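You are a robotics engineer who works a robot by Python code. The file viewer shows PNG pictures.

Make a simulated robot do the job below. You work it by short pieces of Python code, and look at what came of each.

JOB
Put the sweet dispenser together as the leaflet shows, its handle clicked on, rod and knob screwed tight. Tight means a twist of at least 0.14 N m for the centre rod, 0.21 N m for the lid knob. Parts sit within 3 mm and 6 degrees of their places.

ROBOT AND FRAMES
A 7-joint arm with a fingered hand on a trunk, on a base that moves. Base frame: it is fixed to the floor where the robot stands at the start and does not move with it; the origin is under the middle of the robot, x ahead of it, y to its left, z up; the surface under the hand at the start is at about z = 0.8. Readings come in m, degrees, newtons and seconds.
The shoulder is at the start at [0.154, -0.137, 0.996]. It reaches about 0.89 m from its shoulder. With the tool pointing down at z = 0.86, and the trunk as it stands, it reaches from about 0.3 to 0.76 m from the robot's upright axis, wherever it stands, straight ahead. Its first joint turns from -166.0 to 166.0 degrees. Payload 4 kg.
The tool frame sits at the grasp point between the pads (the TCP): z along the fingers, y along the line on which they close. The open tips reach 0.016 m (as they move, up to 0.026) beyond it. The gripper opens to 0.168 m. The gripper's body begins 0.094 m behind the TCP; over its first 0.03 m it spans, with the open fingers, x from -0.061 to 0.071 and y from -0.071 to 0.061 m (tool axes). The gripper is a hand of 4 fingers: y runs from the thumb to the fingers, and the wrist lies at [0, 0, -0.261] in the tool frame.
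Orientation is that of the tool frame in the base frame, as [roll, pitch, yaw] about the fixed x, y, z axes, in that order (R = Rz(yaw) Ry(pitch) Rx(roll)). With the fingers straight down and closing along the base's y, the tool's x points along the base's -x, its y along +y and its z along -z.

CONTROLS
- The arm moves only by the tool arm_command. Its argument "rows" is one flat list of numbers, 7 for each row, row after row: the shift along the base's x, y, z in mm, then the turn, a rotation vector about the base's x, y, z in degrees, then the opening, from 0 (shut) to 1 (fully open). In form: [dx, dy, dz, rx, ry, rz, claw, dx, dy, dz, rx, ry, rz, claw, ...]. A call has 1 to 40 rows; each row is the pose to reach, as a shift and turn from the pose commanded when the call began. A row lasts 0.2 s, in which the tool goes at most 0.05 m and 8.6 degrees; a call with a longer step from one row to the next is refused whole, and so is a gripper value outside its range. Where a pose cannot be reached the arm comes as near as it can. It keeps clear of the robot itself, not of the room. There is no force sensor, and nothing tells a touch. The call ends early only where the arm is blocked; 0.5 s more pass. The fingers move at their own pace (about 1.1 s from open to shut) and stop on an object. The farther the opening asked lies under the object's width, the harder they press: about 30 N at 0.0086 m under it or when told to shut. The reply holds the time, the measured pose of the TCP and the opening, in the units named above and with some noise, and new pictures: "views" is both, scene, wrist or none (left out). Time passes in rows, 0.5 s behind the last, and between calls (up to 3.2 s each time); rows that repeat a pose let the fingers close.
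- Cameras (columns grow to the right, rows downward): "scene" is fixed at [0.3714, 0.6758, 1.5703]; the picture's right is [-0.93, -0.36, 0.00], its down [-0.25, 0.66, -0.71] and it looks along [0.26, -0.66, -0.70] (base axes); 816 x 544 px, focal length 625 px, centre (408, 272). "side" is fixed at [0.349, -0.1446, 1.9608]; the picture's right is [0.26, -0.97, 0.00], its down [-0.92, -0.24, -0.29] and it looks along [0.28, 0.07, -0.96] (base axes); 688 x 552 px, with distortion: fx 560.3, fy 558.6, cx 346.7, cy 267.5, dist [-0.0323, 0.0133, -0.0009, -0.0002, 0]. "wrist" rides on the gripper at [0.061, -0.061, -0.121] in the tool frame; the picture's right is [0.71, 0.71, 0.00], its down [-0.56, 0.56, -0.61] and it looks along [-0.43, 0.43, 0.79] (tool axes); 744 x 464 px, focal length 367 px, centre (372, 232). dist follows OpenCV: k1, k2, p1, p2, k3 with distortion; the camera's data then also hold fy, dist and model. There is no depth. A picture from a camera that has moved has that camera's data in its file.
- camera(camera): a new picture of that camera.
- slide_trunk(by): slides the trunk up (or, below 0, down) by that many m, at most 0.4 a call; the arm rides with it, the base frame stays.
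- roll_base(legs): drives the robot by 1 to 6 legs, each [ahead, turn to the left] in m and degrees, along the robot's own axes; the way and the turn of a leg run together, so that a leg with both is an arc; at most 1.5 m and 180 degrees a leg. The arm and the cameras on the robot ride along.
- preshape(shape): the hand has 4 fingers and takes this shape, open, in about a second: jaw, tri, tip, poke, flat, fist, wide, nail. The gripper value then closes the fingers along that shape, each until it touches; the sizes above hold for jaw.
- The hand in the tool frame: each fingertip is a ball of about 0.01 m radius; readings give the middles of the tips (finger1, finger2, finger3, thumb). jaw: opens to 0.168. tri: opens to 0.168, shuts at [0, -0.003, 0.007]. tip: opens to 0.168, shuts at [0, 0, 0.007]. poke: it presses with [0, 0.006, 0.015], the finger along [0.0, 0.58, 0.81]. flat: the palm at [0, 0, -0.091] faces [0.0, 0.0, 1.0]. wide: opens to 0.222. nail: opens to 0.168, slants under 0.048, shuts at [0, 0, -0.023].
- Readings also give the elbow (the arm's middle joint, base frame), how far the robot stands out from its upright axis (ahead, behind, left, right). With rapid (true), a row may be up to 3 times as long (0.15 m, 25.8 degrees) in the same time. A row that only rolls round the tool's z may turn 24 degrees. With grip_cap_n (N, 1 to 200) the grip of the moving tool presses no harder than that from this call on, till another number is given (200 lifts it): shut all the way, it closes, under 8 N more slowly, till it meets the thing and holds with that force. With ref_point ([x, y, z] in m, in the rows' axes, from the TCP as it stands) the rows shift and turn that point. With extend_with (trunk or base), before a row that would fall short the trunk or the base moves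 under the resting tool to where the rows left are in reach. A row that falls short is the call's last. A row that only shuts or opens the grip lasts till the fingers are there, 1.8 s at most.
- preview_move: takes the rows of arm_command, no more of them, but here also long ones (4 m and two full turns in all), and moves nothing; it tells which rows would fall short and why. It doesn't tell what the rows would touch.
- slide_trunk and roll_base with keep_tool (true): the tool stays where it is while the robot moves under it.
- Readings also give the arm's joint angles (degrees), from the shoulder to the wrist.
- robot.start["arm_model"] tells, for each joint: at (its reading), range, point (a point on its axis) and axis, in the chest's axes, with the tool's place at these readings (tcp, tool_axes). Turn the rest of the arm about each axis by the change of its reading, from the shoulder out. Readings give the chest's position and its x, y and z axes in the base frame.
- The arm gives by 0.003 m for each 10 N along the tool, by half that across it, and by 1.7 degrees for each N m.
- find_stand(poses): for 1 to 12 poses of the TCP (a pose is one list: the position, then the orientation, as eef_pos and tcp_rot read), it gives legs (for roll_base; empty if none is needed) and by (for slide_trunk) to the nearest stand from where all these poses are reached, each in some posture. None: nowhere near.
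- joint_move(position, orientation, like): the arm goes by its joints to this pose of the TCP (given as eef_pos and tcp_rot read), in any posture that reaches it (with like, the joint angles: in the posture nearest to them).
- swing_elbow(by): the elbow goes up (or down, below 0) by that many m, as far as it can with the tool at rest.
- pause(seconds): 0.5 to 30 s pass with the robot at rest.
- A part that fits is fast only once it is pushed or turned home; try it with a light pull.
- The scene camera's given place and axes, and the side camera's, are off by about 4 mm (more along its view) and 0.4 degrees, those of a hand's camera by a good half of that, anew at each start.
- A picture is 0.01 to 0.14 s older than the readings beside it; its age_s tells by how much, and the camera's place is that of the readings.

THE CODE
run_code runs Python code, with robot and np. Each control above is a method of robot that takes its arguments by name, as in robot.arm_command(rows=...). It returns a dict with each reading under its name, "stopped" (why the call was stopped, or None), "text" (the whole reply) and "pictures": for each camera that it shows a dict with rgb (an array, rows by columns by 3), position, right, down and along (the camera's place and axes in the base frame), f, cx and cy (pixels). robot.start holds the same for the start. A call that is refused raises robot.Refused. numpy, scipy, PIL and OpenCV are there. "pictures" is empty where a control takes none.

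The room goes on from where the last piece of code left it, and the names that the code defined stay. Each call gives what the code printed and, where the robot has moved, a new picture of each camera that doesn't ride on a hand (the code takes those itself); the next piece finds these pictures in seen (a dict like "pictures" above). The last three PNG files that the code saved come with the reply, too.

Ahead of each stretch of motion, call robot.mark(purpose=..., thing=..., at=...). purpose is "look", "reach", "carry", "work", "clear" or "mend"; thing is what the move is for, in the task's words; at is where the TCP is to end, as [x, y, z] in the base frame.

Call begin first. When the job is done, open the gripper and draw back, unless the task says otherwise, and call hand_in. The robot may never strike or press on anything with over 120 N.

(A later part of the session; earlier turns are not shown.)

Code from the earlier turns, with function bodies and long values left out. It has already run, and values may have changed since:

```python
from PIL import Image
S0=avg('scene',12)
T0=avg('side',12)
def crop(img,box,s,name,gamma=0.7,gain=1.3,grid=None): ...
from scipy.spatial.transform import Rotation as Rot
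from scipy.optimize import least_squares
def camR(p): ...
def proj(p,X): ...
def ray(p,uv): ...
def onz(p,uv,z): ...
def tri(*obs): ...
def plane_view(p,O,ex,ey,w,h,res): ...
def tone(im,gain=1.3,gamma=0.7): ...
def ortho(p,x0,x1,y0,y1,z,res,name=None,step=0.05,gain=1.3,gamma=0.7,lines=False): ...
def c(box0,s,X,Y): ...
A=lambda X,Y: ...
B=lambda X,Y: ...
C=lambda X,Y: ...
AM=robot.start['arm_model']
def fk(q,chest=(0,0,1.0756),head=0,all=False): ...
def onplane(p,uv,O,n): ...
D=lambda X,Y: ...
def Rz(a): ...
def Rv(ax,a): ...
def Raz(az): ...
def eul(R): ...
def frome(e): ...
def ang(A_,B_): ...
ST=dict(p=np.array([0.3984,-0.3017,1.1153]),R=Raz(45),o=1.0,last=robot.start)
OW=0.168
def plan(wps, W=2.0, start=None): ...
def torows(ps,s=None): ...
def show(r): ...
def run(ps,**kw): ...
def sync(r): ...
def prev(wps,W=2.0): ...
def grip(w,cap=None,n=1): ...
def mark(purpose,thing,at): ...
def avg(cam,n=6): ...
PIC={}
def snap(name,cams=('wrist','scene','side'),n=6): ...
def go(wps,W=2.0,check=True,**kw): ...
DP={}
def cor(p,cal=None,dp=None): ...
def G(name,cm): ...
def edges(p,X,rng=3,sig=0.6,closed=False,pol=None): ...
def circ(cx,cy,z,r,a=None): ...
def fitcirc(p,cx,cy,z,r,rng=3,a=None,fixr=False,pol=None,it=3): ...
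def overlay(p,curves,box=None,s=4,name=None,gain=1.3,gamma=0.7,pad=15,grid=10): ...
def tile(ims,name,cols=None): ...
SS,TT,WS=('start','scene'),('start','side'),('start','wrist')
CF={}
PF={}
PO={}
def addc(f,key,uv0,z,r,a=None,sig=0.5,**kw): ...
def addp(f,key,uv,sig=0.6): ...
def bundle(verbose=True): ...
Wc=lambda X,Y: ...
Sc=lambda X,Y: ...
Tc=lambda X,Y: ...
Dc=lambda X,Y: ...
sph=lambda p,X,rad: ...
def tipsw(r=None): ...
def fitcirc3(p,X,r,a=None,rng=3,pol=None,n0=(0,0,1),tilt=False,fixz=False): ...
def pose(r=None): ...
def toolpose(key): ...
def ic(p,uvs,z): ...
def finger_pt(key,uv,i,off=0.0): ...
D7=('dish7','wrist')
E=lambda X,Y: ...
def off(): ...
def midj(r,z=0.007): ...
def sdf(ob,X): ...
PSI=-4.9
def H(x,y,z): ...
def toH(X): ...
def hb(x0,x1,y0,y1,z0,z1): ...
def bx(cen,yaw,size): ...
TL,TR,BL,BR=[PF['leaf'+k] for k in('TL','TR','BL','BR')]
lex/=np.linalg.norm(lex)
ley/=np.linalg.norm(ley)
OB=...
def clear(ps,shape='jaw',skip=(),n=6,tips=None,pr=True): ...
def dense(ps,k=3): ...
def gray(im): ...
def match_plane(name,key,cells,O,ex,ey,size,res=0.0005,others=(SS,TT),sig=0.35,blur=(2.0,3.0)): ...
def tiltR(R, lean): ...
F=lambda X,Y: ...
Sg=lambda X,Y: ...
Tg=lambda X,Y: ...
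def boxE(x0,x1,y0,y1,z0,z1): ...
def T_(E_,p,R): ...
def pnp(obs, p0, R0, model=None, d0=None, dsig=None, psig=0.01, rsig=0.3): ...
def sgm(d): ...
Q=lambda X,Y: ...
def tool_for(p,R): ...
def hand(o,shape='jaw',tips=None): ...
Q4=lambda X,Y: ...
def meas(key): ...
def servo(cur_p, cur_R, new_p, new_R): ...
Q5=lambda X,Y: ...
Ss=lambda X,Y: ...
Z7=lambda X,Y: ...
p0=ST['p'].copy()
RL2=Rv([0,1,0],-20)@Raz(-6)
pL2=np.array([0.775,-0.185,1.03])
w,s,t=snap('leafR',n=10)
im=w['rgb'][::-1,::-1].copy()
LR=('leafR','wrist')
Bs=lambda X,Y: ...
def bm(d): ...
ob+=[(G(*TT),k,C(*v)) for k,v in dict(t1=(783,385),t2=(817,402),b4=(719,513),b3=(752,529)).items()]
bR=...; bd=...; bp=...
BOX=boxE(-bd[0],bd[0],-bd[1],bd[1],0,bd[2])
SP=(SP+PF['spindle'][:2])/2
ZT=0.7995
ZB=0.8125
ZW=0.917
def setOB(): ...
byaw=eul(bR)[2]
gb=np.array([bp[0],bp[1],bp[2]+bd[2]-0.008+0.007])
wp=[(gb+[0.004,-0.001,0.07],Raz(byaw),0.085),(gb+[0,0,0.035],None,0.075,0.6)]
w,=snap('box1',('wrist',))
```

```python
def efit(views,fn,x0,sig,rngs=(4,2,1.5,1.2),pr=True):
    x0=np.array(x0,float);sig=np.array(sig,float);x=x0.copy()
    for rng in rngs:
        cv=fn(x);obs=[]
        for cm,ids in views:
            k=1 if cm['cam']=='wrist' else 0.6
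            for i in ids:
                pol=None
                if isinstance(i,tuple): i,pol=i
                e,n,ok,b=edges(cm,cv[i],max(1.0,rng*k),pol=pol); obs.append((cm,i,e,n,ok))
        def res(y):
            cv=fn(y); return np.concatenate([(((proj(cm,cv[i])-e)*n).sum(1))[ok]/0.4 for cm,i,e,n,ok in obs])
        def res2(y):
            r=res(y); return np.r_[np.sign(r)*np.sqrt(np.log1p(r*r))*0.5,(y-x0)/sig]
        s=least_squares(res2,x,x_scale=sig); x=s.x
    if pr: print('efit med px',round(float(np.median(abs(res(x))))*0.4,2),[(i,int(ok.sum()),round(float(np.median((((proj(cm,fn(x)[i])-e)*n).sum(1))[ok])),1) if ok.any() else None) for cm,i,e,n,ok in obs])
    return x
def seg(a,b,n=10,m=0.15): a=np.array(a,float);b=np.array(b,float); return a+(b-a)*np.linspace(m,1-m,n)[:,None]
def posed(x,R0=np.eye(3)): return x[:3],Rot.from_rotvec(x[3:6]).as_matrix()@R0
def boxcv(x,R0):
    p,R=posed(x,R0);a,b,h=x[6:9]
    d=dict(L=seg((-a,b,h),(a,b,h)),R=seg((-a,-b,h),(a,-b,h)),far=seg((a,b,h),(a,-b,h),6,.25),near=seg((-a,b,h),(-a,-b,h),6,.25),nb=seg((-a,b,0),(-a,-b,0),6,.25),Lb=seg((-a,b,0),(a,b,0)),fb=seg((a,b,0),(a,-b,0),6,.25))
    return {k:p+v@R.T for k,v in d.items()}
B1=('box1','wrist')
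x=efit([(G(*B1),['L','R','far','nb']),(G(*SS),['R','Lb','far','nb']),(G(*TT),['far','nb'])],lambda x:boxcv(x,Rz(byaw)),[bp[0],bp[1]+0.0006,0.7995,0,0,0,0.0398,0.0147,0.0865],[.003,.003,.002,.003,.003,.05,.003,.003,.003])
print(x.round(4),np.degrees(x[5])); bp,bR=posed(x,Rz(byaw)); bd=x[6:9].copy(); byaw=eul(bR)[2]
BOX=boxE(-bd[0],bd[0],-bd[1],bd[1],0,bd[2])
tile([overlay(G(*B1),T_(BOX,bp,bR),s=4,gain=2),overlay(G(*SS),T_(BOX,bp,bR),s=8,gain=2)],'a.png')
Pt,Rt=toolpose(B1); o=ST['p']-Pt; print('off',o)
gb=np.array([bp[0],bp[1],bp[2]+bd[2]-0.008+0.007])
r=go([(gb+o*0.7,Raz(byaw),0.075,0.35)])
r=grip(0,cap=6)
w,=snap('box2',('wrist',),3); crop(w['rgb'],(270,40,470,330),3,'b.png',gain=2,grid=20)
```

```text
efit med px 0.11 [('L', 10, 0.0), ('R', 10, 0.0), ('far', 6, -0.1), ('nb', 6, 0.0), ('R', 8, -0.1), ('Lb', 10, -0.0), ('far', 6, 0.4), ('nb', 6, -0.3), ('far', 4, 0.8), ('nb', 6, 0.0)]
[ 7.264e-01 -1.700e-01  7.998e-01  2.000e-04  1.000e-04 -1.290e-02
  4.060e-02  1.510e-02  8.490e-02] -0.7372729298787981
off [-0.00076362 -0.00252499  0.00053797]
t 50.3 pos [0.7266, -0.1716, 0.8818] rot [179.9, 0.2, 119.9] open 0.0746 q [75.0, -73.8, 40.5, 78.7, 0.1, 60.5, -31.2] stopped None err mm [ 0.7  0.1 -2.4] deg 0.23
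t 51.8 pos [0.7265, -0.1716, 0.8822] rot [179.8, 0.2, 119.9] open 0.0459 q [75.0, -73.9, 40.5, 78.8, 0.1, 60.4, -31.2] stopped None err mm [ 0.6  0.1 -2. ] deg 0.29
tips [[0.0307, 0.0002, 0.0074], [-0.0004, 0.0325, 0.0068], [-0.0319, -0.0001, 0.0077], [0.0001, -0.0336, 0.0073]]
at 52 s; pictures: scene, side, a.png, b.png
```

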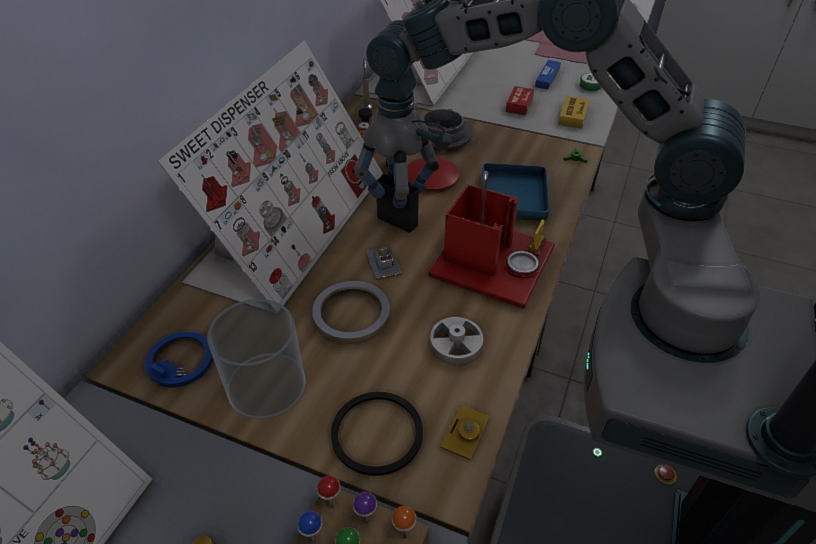

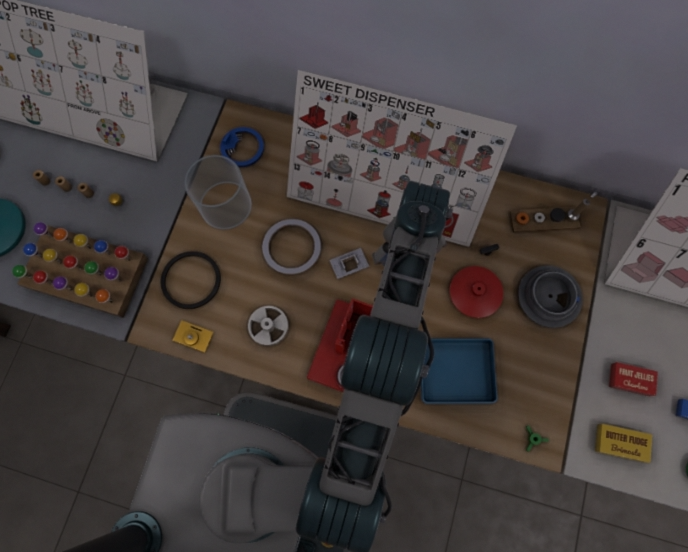

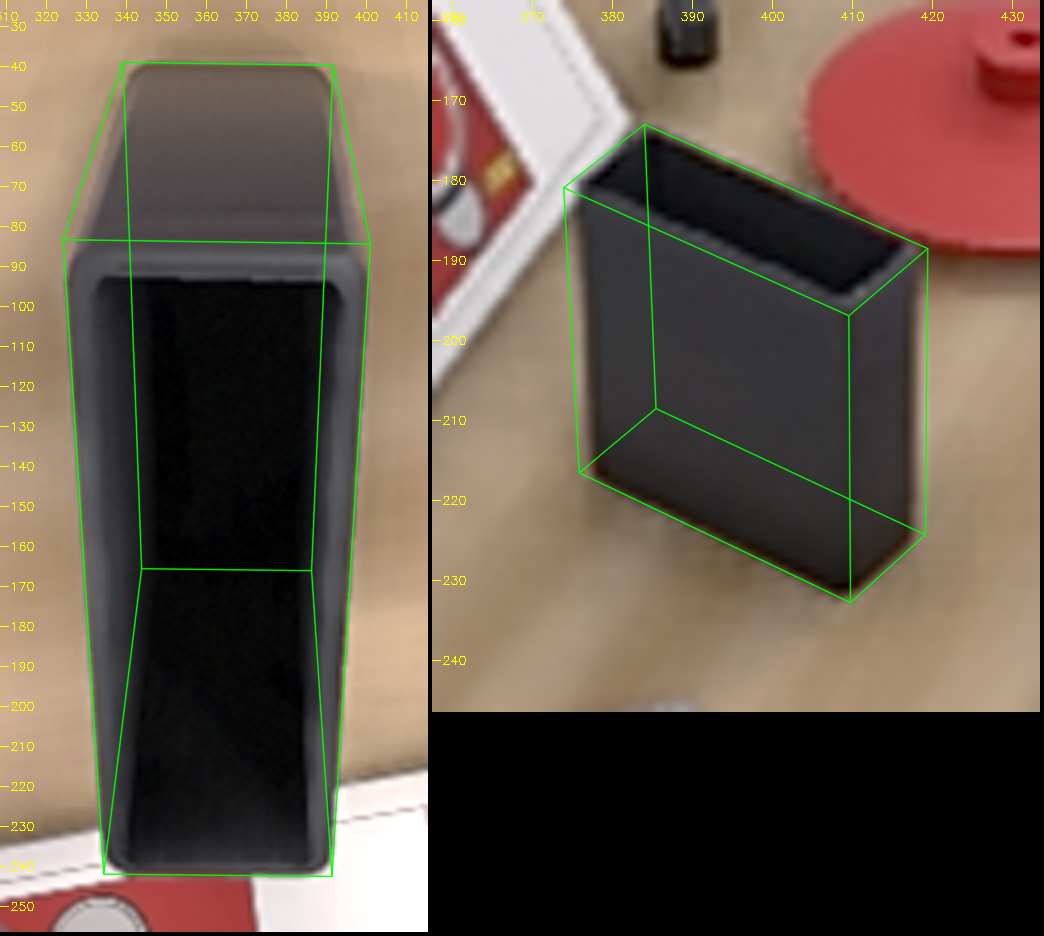

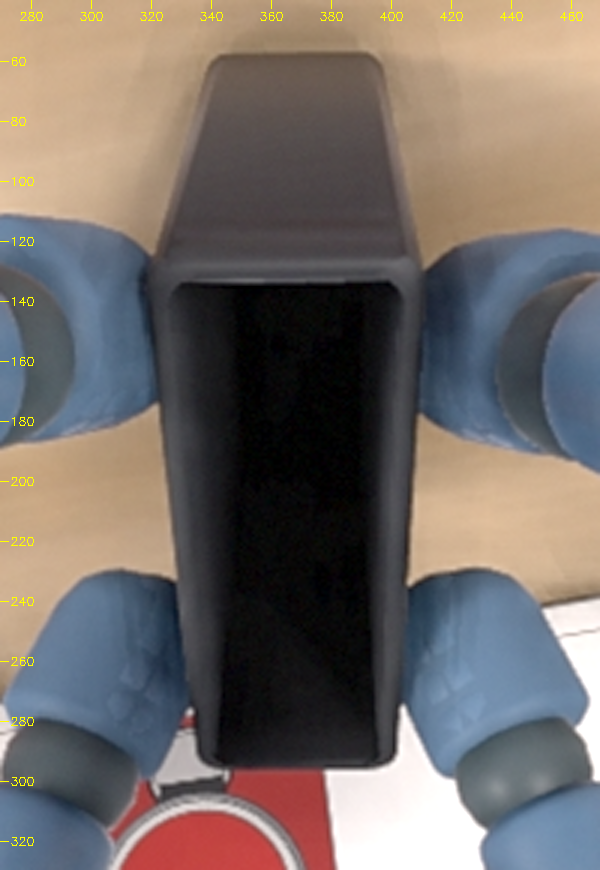

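```python
OB.pop('box'); p0=ST['p'].copy()
tb=H(0.0265,0,1.015)
wp=[(p0+[0,0,0.04],None,None,0.6),([0.68,-0.15,1.03],Raz(-70)),(H(0.055,0,1.025),Raz(PSI-90),None,0.8),(tb,None,None,0.4)]
clear(dense(plan(wp)),n=3)
mark('carry','coin box',H(0.0265,0,0.935)); r=go(wp); print(r['fingertips'])
w,s,t=snap('box3')
B3=('box3','wrist'); Pt,Rt=toolpose(B3); P2,R2=toolpose(('box2','wrist'))
HP,HR=R2.T@(bp-P2),R2.T@bR
Rb=Rt@HR
x=efit([(G(*B3),['L','R','far','nb'])],lambda x:boxcv(x,Rb),[*(Pt+Rt@HP),0,0,0,*bd],[.003,.003,.003,.05,.05,.05,1e-5,1e-5,1e-5],rngs=(6,3,1.5,1.2))
cp,cR=posed(x,Rb); print(toH(cp),eul(cR))
def hE(*a): return T_(boxE(*a),np.r_[SP,0],Rz(PSI))
HT=[np.array([H(*q,ZW) for q in((-0.047,0.0465),(0.0465,0.0465),(0.0465,-0.0465),(-0.047,-0.0465))])]
overlay(G(*B3),T_(BOX,cp,cR)+HT,box=(220,0,520,310),s=3,name='a.png',gain=1.8); overlay(G('box3','scene'),T_(BOX,cp,cR)+HT,s=8,name='b.png',gain=2);
```

```text
clear: spindle 17.4(r47,f3), table 69.6(r0,f0), wr 75.4(r0,f3)
t 55.5 pos [0.5808, -0.1296, 1.0136] rot [179.8, 0.1, 40.2] open 0.0468 q [83.0, -89.1, 5.9, 102.9, 0.5, 71.2, 55.2] stopped None err mm [-0.2  0.9 -1.4] deg 0.25
[[0.0299, -0.0003, 0.0067], [-0.0004, 0.0303, 0.0062], [-0.0322, 0.0006, 0.005], [0.0004, -0.0323, 0.0053]]
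efit med px 0.13 [('L', 9, -0.1), ('R', 7, 0.3), ('far', 5, 0.0), ('nb', 6, -0.0)]
[0.02591172 0.00159136 0.93049075] [-5.98456318e-02  1.28942008e+00 -9.34233427e+01]
at 56 s; pictures: scene, side, a.png, b.png
```

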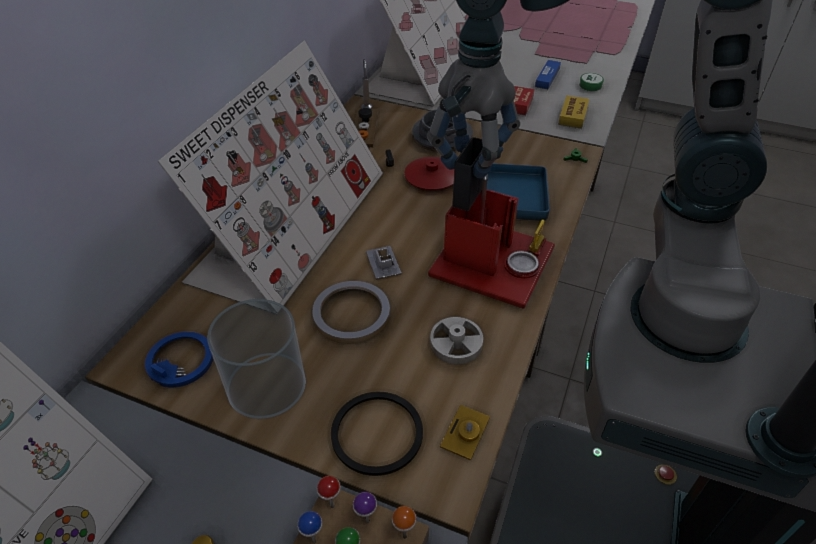

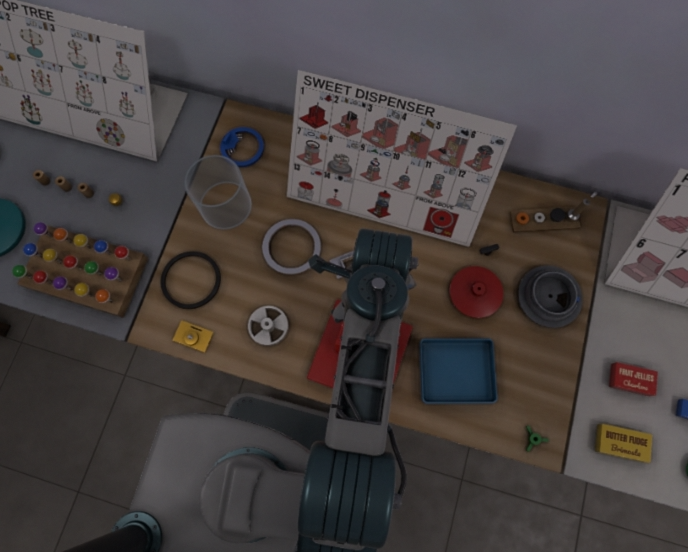

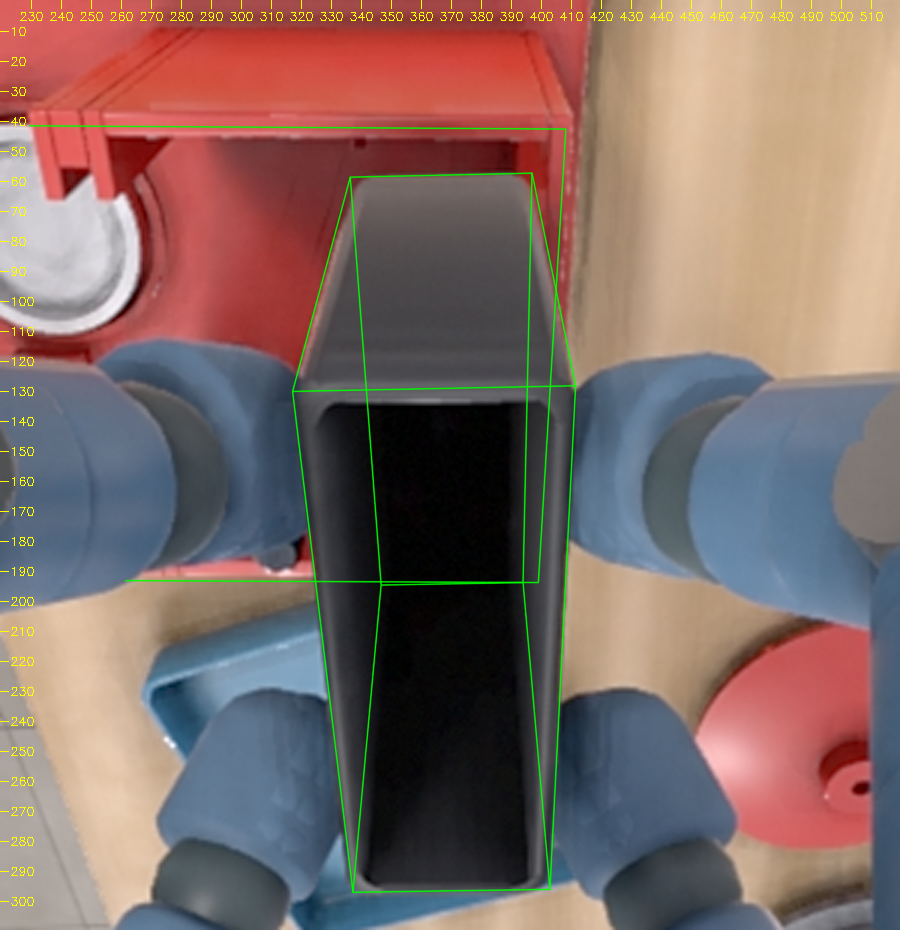

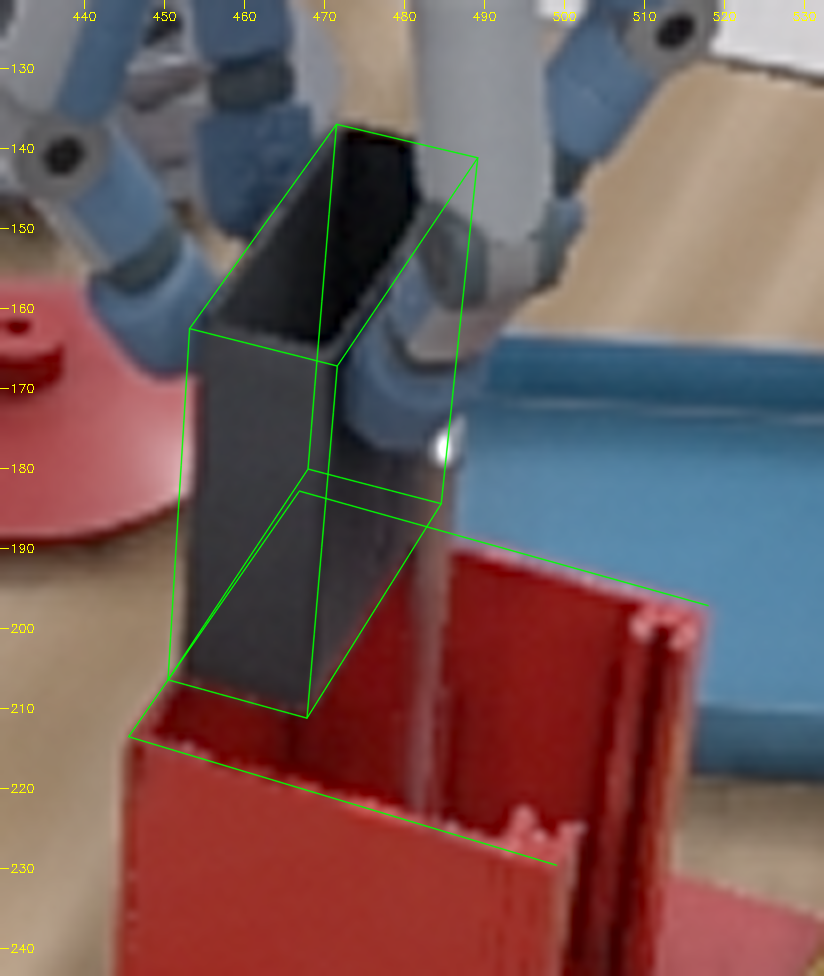

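```python
Q3=lambda X,Y:c((220,0),3,X,Y)
addp('wallFL',B3,Q3(30,110),0.6);addp('wallBL',B3,Q3(571,112),0.6);addp('spindle',B3,Q3(279,555),0.6)
PO.pop(('wallFL',SS)); PO.pop(('ringc',WS))
p=G(*B3); X0,r0=ic(p,[Q3(0,322),Q3(60,335),Q3(120,305),Q3(141,250)],0.8237)
addc('dishP',B3,CF['dishP'][:3],0.8237,0.0266,rng=4,a=np.arange(200,380,6),fixr=True)
addc('lid',B3,CF['lid'][:3],CF['lid'][2],0.057,rng=3,fixr=True,a=np.arange(90,270,5))
bundle(False)
for f in('wallBR','wallBL','wallFR','wallFL','spindle'): print(f,toH(PF[f]).round(4))
print(DP[B3][:3],np.degrees(DP[B3][3:]))
p=G(*B3)
for nm,u in dict(lipa=(47,199),lipb=(68,199),lipc=(98,199),lipd=(117,199),g1=(62,168),g2=(89,168),inner=(300,136),backin=(549,137),far_out=(250,575),far_in=(250,562)).items(): print(nm,toH(onz(p,Q3(*u),ZW)).round(4))
print('rib',toH(onz(p,Q3(360,143),0.885)))
x=efit([(G(*B3),['L','R','far','nb'])],lambda x:boxcv(x,Rb),[*cp,0,0,0,*bd],[.003,.003,.003,.05,.05,.05,1e-5,1e-5,1e-5],rngs=(6,3,1.5,1.2))
cp,cR=posed(x,Rb); print(toH(cp),eul(cR))
crop(PIC[B3]['rgb'],(222,25,282,75),14,'a.png',grid=10,gain=1.5)
```

```text
dishP ('box3', 'wrist') [ 0.4718 -0.1186  0.0266] 0.07 30
lid ('box3', 'wrist') [ 0.7155 -0.3314  0.057 ] 0.18 21
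wrist [ 1.2 -1.2  5.2] [-0.02 -0.04  0.14] sd [0.4 0.9 0.8]
scene [-1.3 -1.2 -7.8] [ 0.12  0.38 -0.17] sd [1.3 1.5 1.1]
side [-1.2 -1.8  0.3] [-0.22  0.07  0.13] sd [1.8 2.2 1.1]
bad [(('wallFL', ('start', 'wrist')), 2.3)]
wallBR [ 0.0465 -0.0458  0.9179]
wallBL [0.0474 0.0481 0.9171]
wallFR [-0.0472 -0.046   0.9185]
wallFL [-0.0458  0.0481  0.9178]
spindle [9.000e-04 0.000e+00 9.852e-01]
[-5.09203817e-05 -2.84392087e-04 -2.64824439e-04] [-0.02028104  0.00682265  0.0401951 ]
lipa [-0.0466  0.0337  0.917 ]
lipb [-0.0428  0.0337  0.917 ]
lipc [-0.0373  0.0337  0.917 ]
lipd [-0.0339  0.0337  0.917 ]
g1 [-0.0427  0.0389  0.917 ]
g2 [-0.0379  0.0389  0.917 ]
inner [2.00e-04 4.43e-02 9.17e-01]
backin [0.0439 0.0443 0.917 ]
far_out [-0.0186 -0.0459  0.917 ]
far_in [-0.0182 -0.0425  0.917 ]
rib [0.00813798 0.03676832 0.885     ]
efit med px 0.12 [('L', 8, -0.1), ('R', 8, 0.3), ('far', 5, 0.0), ('nb', 6, 0.0)]
[2.63511554e-02 8.24638100e-04 9.30972350e-01] [ 6.22474274e-02  1.46653681e+00 -9.35755578e+01]
at 56 s; pictures: a.png
```

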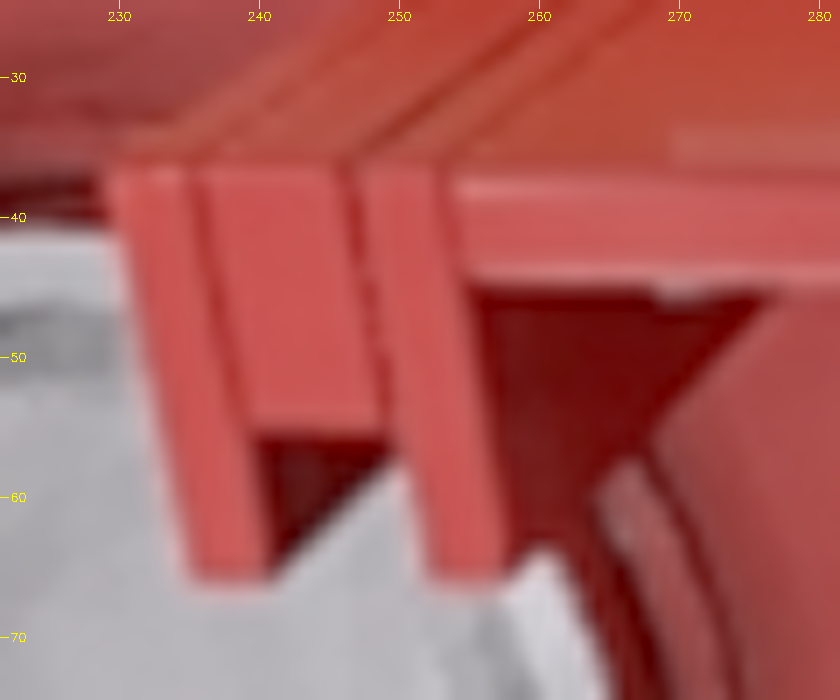

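```python
SP=H(0.0003,0.001,0)[:2]; ZW=0.9178; setOB()
HP,HR=toolpose(B3)[1].T@(cp-toolpose(B3)[0]),toolpose(B3)[1].T@cR
Rg=Rz(PSI-90)@Rv([0,1,0],0.6)
a,b=servo(cp,cR,H(0.0265,0,0.922),Rg); a2,_=servo(cp,cR,H(0.0265,0,0.8545),Rg); print(a2)
clear([(a2,b,0.046/OW),(a2,b,0.056/OW)],n=4)
r=go([(a,b,None,0.3),(a2,b,None,0.35)])
w,s=snap('box4',('wrist','scene'))
crop(w['rgb'],(220,40,520,340),3,'a.png',gain=1.8); crop(s['rgb'],(430,160,530,260),8,'b.png',gain=2)
```

```text
[ 0.58162338 -0.12911719  0.93853706]
clear: wb 3.6(r0,f0), spindle 8.4(r0,f2), wl 10.0(r1,f3), wr 11.9(r1,f1)
t 57.7 pos [0.5822, -0.1286, 0.9381] rot [179.7, 0.8, 38.9] open 0.0475 q [88.2, -95.1, 14.9, 107.2, 1.3, 58.3, 56.8] stopped None err mm [ 0.6  0.5 -0.4] deg 0.35
at 58 s; pictures: scene, side, a.png, b.png
```

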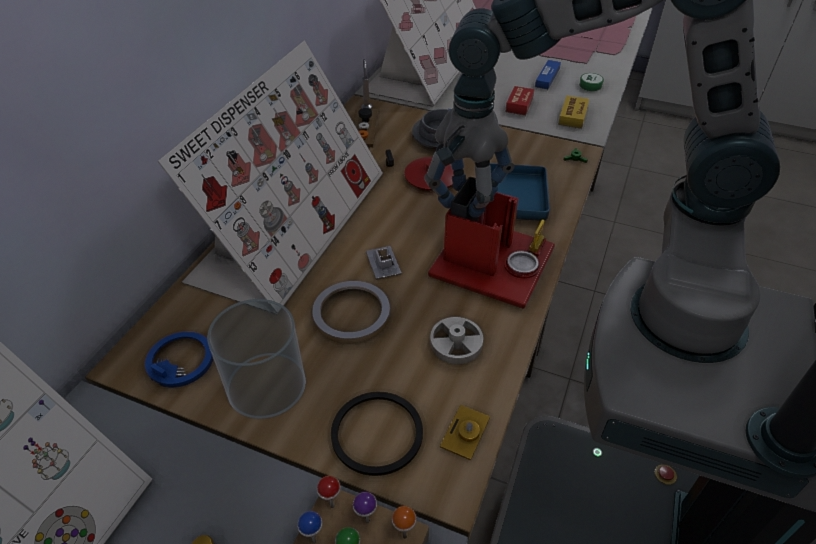

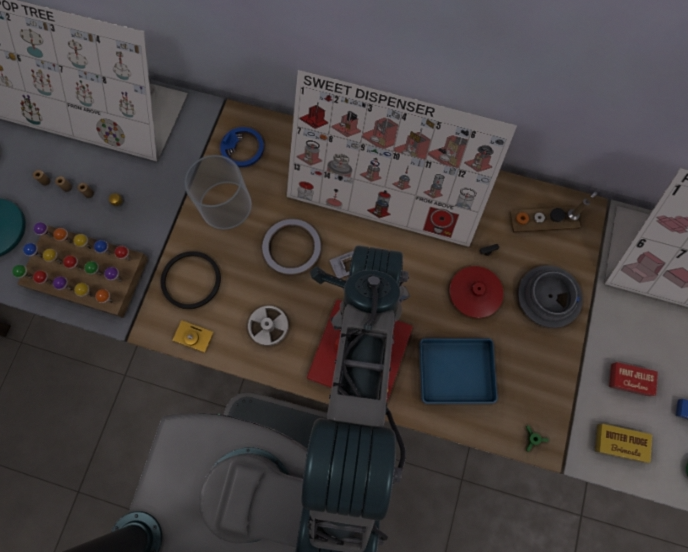

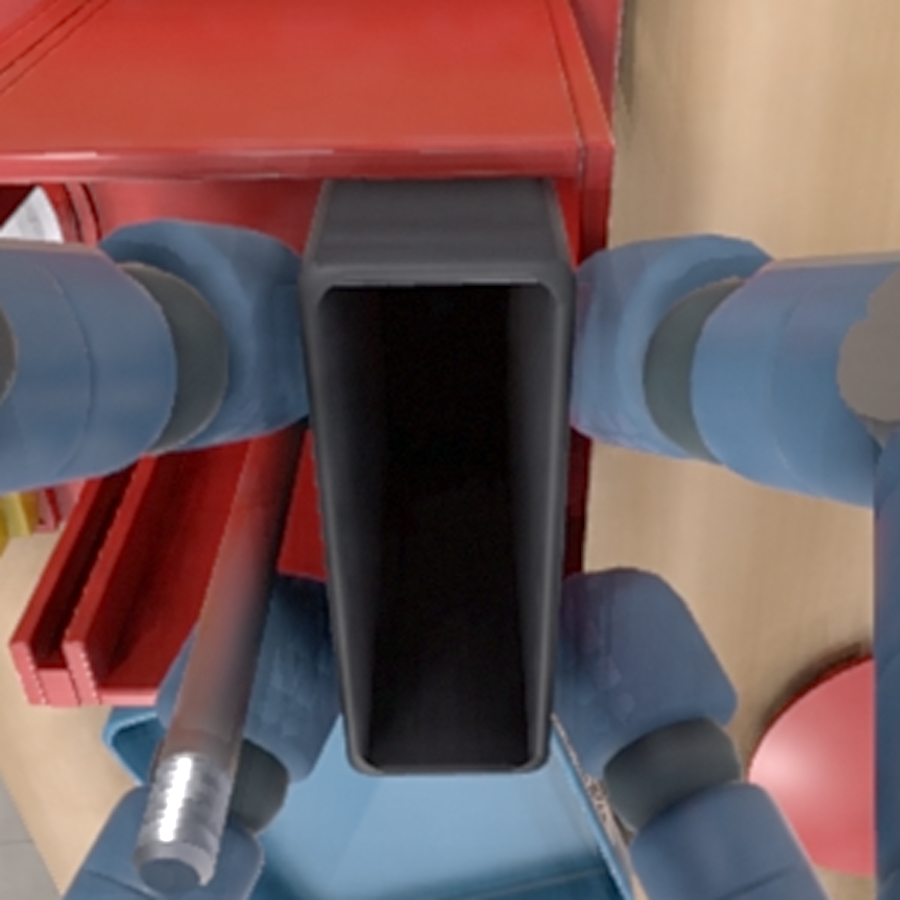

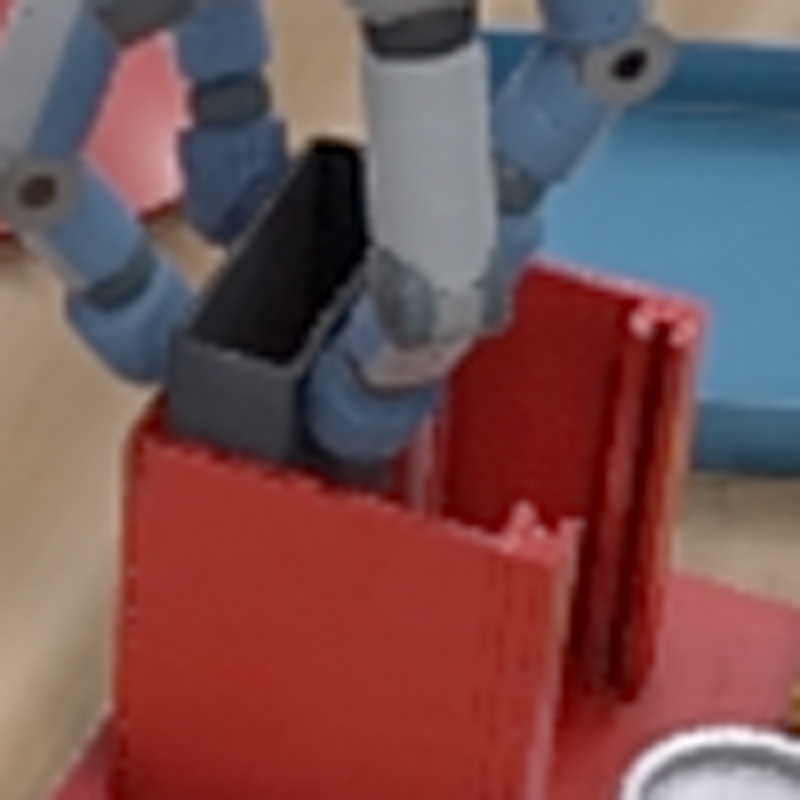

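```python
mark('clear','coin box',ST['p'])
r=grip(0.057)
w,s=snap('box5',('wrist','scene'))
B5=('box5','wrist')
Rb=Rz(PSI-90)
x=efit([(G(*B5),['L','R','far','near'])],lambda x:boxcv(x,Rb),[*H(0.0265,0,ZB),0,0,0,*bd],[.003,.003,.001,.005,.005,.05,1e-5,1e-5,1e-5],rngs=(6,3,1.5,1.2))
cp,cR=posed(x,Rb); print(toH(cp),eul(cR))
HT=[np.array([H(*q,ZW) for q in((-0.047,0.047),(0.047,0.047),(0.047,-0.047),(-0.047,-0.047))])]
overlay(G(*B5),T_(BOX,cp,cR)+HT,box=(220,40,520,340),s=3,name='a.png',gain=1.8)
tile([crop(S0['rgb'],(360,240,408,284),13,None,grid=10,gain=1.6),crop(T0['rgb'],(324,242,374,284),13,None,grid=10,gain=1.6),crop(PIC[WS]['rgb'],(315,275,375,320),11,None,grid=10),crop(S0['rgb'],(435,400,495,462),10,None,grid=10)],'b.png',2)
```

```text
t 59.0 pos [0.5822, -0.1287, 0.938] rot [179.6, 0.8, 38.9] open 0.0562 q [88.3, -95.1, 14.9, 107.2, 1.3, 58.3, 56.8] stopped None err mm [ 0.6  0.4 -0.5] deg 0.27
tips [[0.0386, -0.0001, 0.0062], [0.0001, 0.0369, 0.0059], [-0.0371, -0.0006, 0.0062], [-0.0005, -0.0379, 0.007]]
efit med px 0.31 [('L', 5, -0.3), ('R', 6, 0.1), ('far', 6, -0.3), ('near', 6, 0.0)]
[ 0.02626891 -0.00154133  0.81279131] [ 1.66071931e-02  2.20130551e-02 -9.56118261e+01]
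at 59 s; pictures: scene, side, a.png, b.png
```

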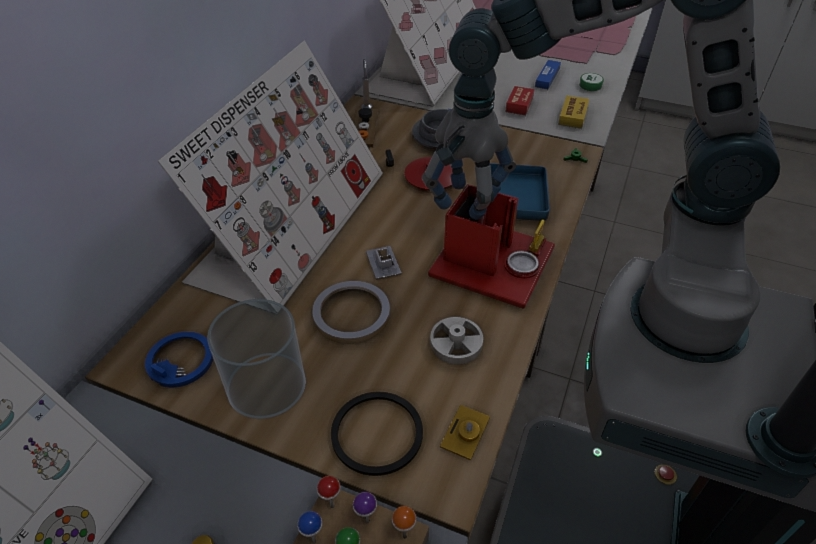

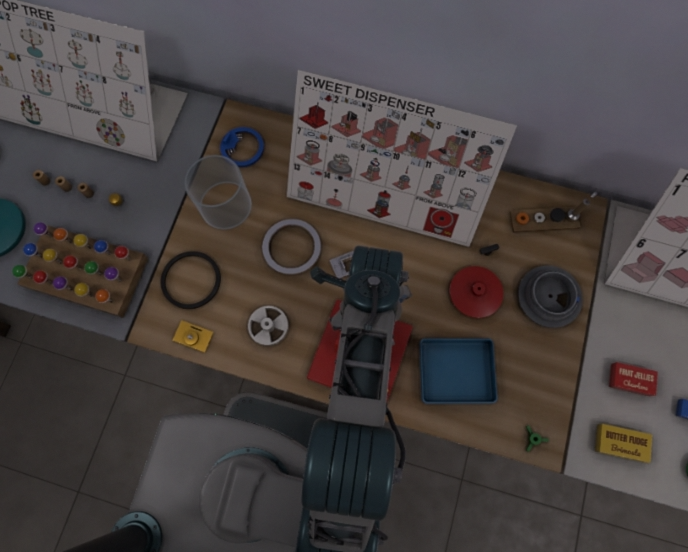

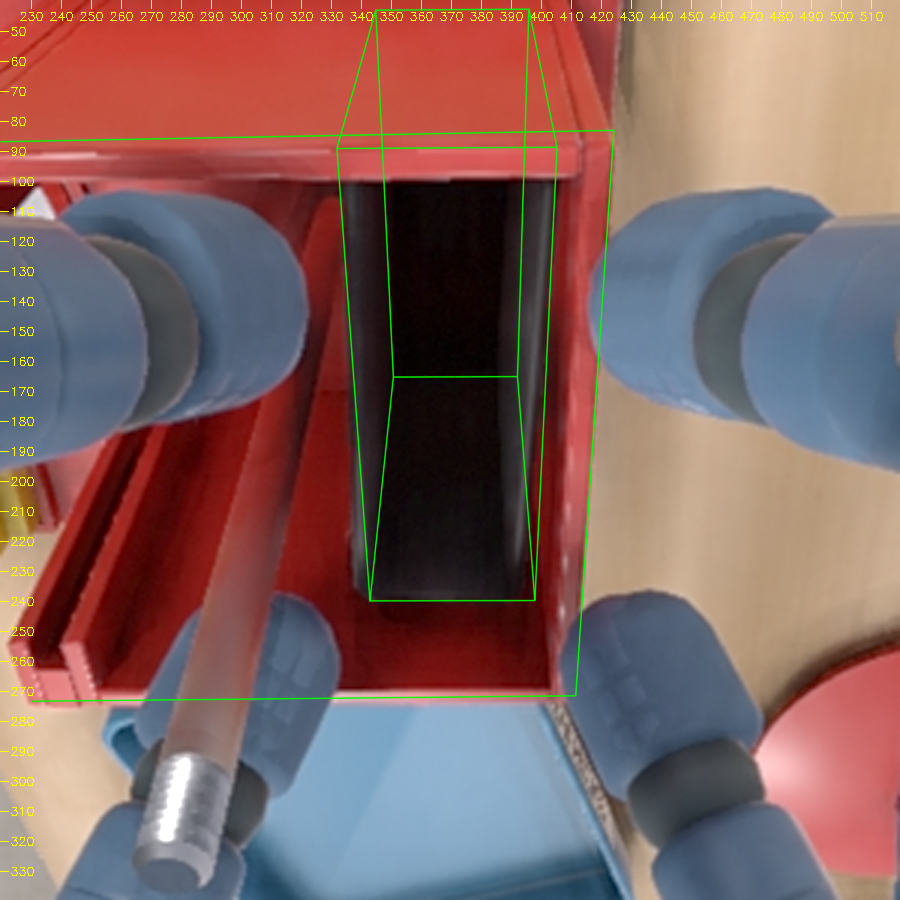

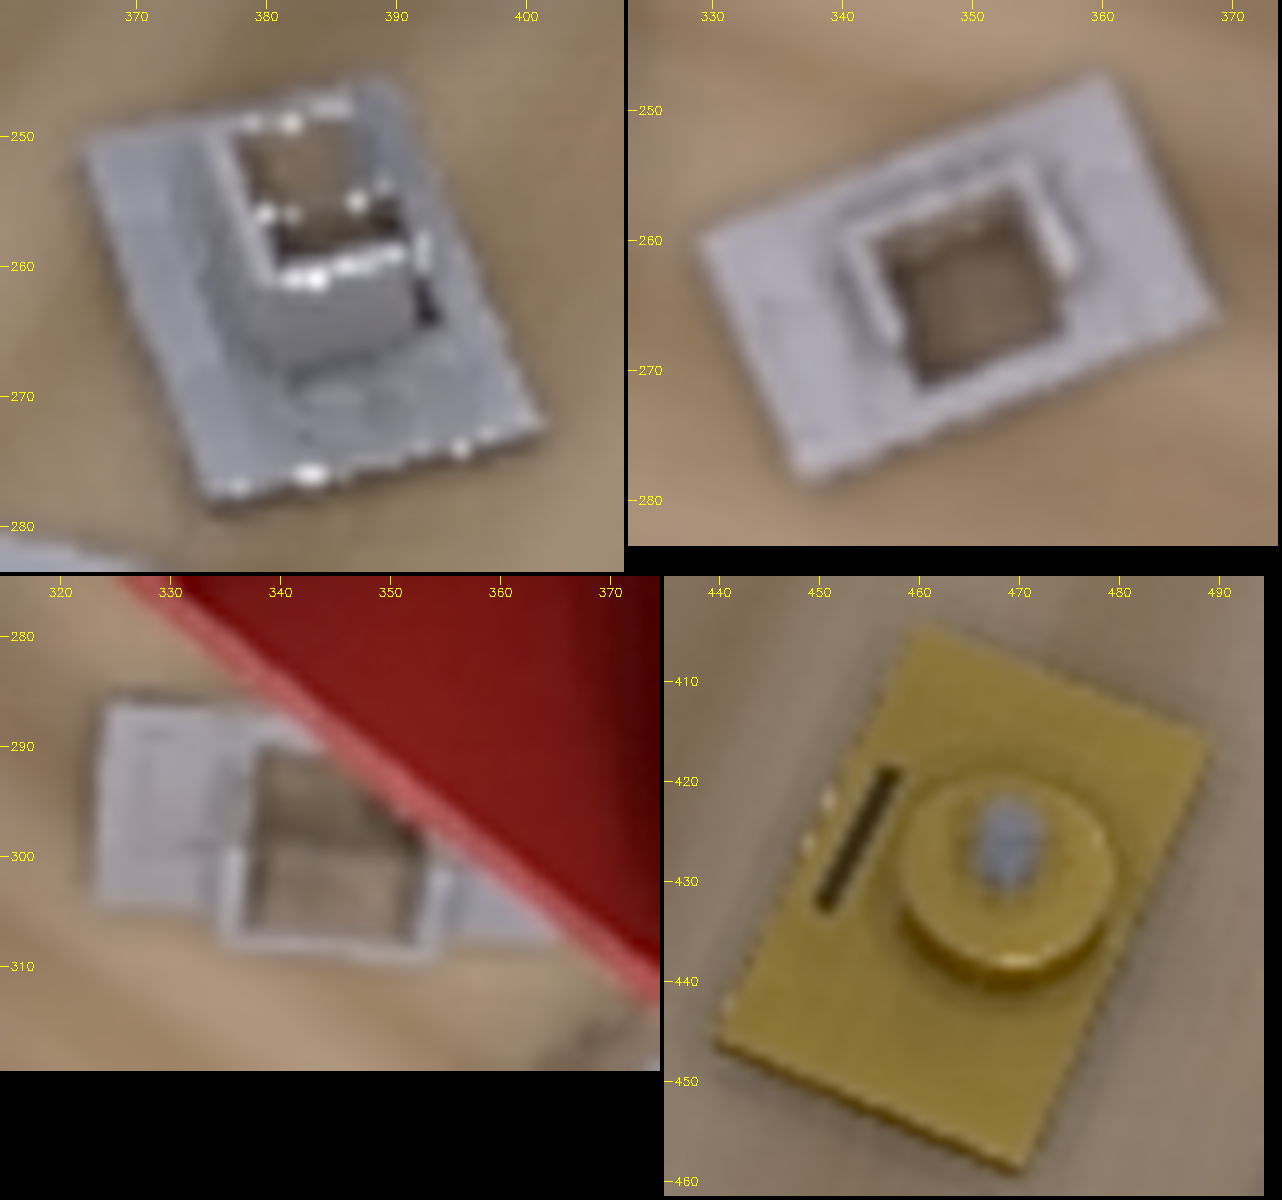

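```python
OB['box']=hb(0.0115,0.0415,-0.0405,0.0405,ZB,0.898)
Cs=lambda X,Y:c((360,240),13,X,Y); Ct=lambda X,Y:c((324,242),13,X-628,Y); Cw=lambda X,Y:c((315,275),11,X,Y-576)
# plate frame: x=u (up when fitted), y across, z = normal, origin mid of the back face
def chm(d):
    a,b,t,sw,s0,s1,sh=d
    return dict(TL=(a,b,t),TR=(a,-b,t),BL=(-a,b,t),BR=(-a,-b,t),sBL=(s0,sw,sh),sBR=(s0,-sw,sh),sTL=(s1,sw,sh),sTR=(s1,-sw,sh))
ob=[(G(*SS),k,Cs(*v)) for k,v in dict(BL=(390,72),BR=(80,143),TR=(205,500),TL=(548,425)).items()]
ob=[(G(*SS),k,Cs(*v)) for k,v in dict(BL=(80,143),BR=(205,500),TL=(390,72),TR=(548,425),sBL=(207,128),sBR=(262,287),sTR=(418,258),sTL=(355,100)).items()]
ob+=[(G(*TT),k,Ct(*v)) for k,v in dict(BR=(697,238),BL=(1107,70),TL=(1222,315),TR=(805,485),sBR=(842,230),sBL=(1030,160),sTL=(1080,270),sTR=(890,345)).items()]
ob+=[(G(*WS),k,Cw(*v)) for k,v in dict(TL=(108,703),BL=(90,905),sBL=(220,952),sBR=(436,965)).items()]
cp,cR,cd=pnp(ob,np.array([0.708,-0.054,0.7995]),Rz(215),chm,np.array([.0225,.037,.0035,.0155,-.012,.011,.023]),np.full(7,.01),rsig=0.1); print(cp,eul(cR))
RH=Rz(PSI)@Rv([0,1,0],-90)@Raz(180)
po=lambda p,R:[float(v) for v in np.r_[p,eul(R)]]
pick=po([0.708,-0.054,0.824],Raz(35)); pl1=po(H(-0.061,0,0.96),RH); pl2=po(H(-0.061,0,0.905),RH); pg=po([0.463,0.217,0.82],Raz(180))
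for nm,ps in dict(all=[pick,pl1,pl2,pg],place=[pl1,pl2],gold=[pl1,pl2,pg]).items(): print(nm,robot.find_stand(poses=ps)['text'])
```

```text
pnp rms 0.24 d [ 0.0233  0.0374  0.0048  0.0166 -0.0098  0.0118  0.0217]
[ 0.70741053 -0.05270585  0.79945939] [-1.89977266e-01  3.68771128e-02 -1.42121796e+02]
all legs: [[0.0, -90.0], [-0.225, 0.0], [0.0, 120.0]]
by: 0.0
place legs: [[0.0, 26.6], [-0.1677, 0.0], [0.0, -26.6]]
by: 0.0
gold legs: [[0.0, -56.3], [-0.2704, 0.0], [0.0, 56.3]]
by: 0.0
at 59 s; pictures: scene, side
```

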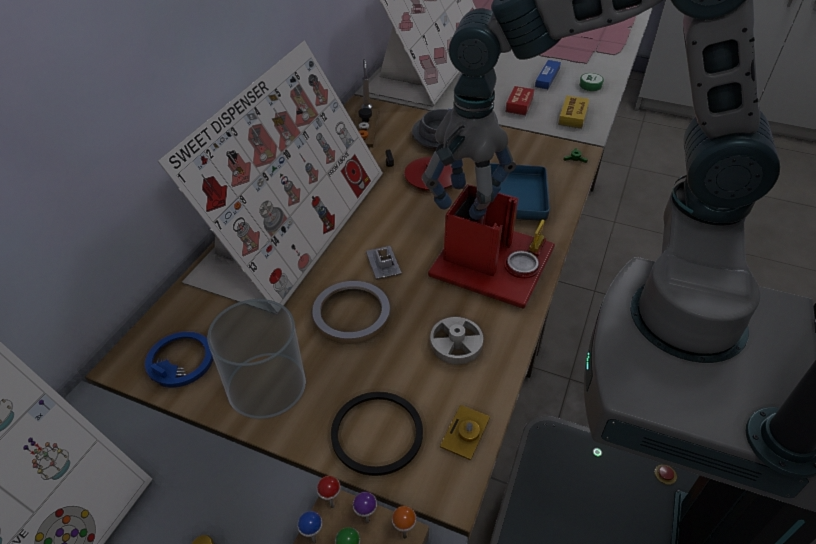

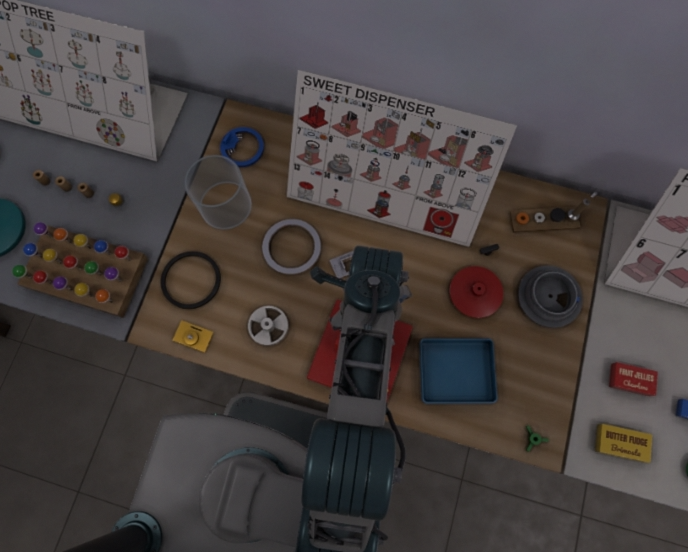

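```python
def Rpitch(az,phi): return Rz(PSI)@Rv([0,1,0],-phi)@Raz(az-PSI)
def prevl(wps,full=False):
    ps=plan(wps,0.5); n=len(ps)
    if n>40: ps=[ps[i] for i in np.linspace(0,n-1,40).round().astype(int)]
    t=robot.preview_move(rows=torows(ps))['text']; return n,(t if full else t.split('\n')[0][:330])
for D_ in(0.15,0.22,0.28,0.34):
    dx=np.array([D_,0,0])
    wp=[([0.708,-0.054,1.03],Raz(37.9)),(H(-0.061,0,1.03)+dx+[0.0,0,0],Rpitch(-80,45)),(H(-0.061,0,0.97)+dx,Rpitch(-180+PSI,90)),(H(-0.061,0,0.905)+dx,None),(H(-0.12,0,0.905)+dx,None)]
    print(D_,prevl(wp))
def ik(p,R,q0,chest,head=0,w=1e-3):
    lo,hi=np.array(AM['range']).T
    f=lambda q:np.r_[(fk(q,chest,head)[0]-p)*1000,Rot.from_matrix(fk(q,chest,head)[1]@R.T).as_rotvec(degrees=True)*3,(q-q0)*w]
    s=least_squares(f,np.clip(q0,lo+.1,hi-.1),bounds=(lo,hi)); return s.x.round(1),round(float(np.linalg.norm(s.fun[:6])),1)
for D_ in(0.22,0.28,0.34):
    for q0 in([88,-95,15,107,1,58,130],[30,0,30,120,0,-60,130]):
        print(D_,ik(H(-0.061,0,0.92),RH,np.array(q0,float),np.array([0.1565-D_,0,1.076])))
```

```text
0.15 (50, "would fall short: row 37, 38, 39, 40 (row 37: the arm would meet the robot's body; short by 0.004 m and 8.0 degrees; the last pose is in reach with the trunk moved by -0.05 m; with extend_with the robot looks for a place from which the rows are in reach)")
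0.22 (50, 'would fall short: row 38, 39, 40 (row 38: joint 2, 7 at its end (1 is at the shoulder); short by 0.008 m and 7.0 degrees; another posture of the arm reaches the last pose; with extend_with the robot looks for a place from which the rows are in reach)')
0.28 (50, 'every row is in reach')
0.34 (50, 'every row is in reach')
0.22 (array([ 138.5, -135. ,   58.9,  104.2,   -8.5,  -73.3,  126.9]), 12.2)
0.22 (array([  61.6,  -66.9,   56.4,  146.6,  -24.7, -115. ,  112.3]), 0.0)
0.28 (array([ 122. , -135. ,   64.4,   93.8,   40.4,  -62.2,  172. ]), 1.1)
0.28 (array([  35.9,  -32.8,   54.4,  147. ,   -4.9, -111.5,  130.5]), 0.0)
0.34 (array([ 117.6, -128.4,   69.1,   78.8,   27.9,  -54.6,  158.3]), 0.0)
0.34 (array([  27.9,  -22.6,   52.3,  138.3,    2. , -100.6,  137. ]), 0.0)
at 59 s; pictures: scene, side
```

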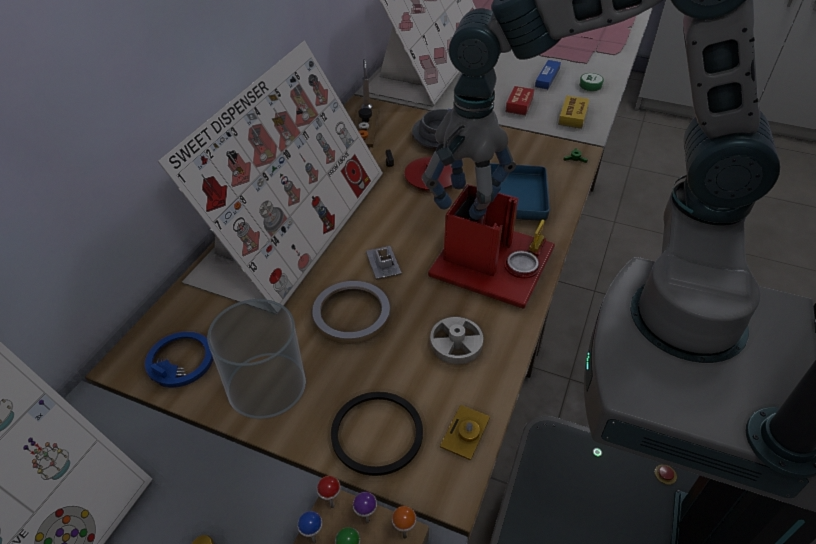

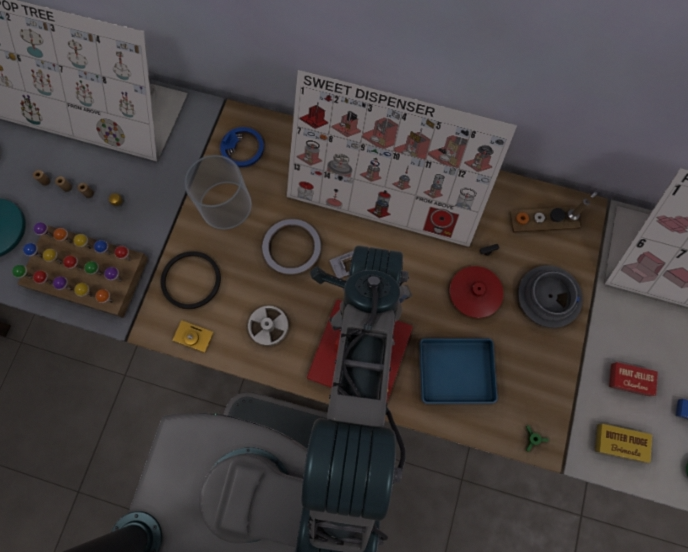

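```python
cyaw=eul(cR)[2]; spc=cp+cR@[0.001,0,0]
Rc=Raz(cyaw+180); gc=np.array([spc[0],spc[1],0.8235])
p0=ST['p'].copy()
wp=[(p0+[0.004,0,0.025],None,None,0.6),(p0+[0.075,0.005,0.05],None),(gc+[0,0,0.10],Raz(cyaw+180-25),0.062),(gc+[0,0,0.035],Rc,0.062,0.7)]
cl=clear(dense(plan(wp)))
mark('reach','chute plate',gc)
if cl[0][1][0]>0.002:
    r=go(wp)
    w,=snap('ch1',('wrist',))
    crop(w['rgb'],(270,70,470,230),6,'a.png',grid=10,gain=1.4)
```

```text
clear: wb 7.2(r0,f0), wl 11.3(r0,f3), spindle 11.7(r3,f2), wr 13.3(r0,f2), box 26.8(r0,f3), pr 27.7(r0,f2)
t 63.8 pos [0.7077, -0.0526, 0.8581] rot [179.8, -0.2, 172.9] open 0.0604 q [71.7, -85.0, 40.7, 85.1, -0.3, 54.3, -69.4] stopped None err mm [ 1.1  0.7 -0.4] deg 0.28
at 64 s; pictures: scene, side, a.png
```

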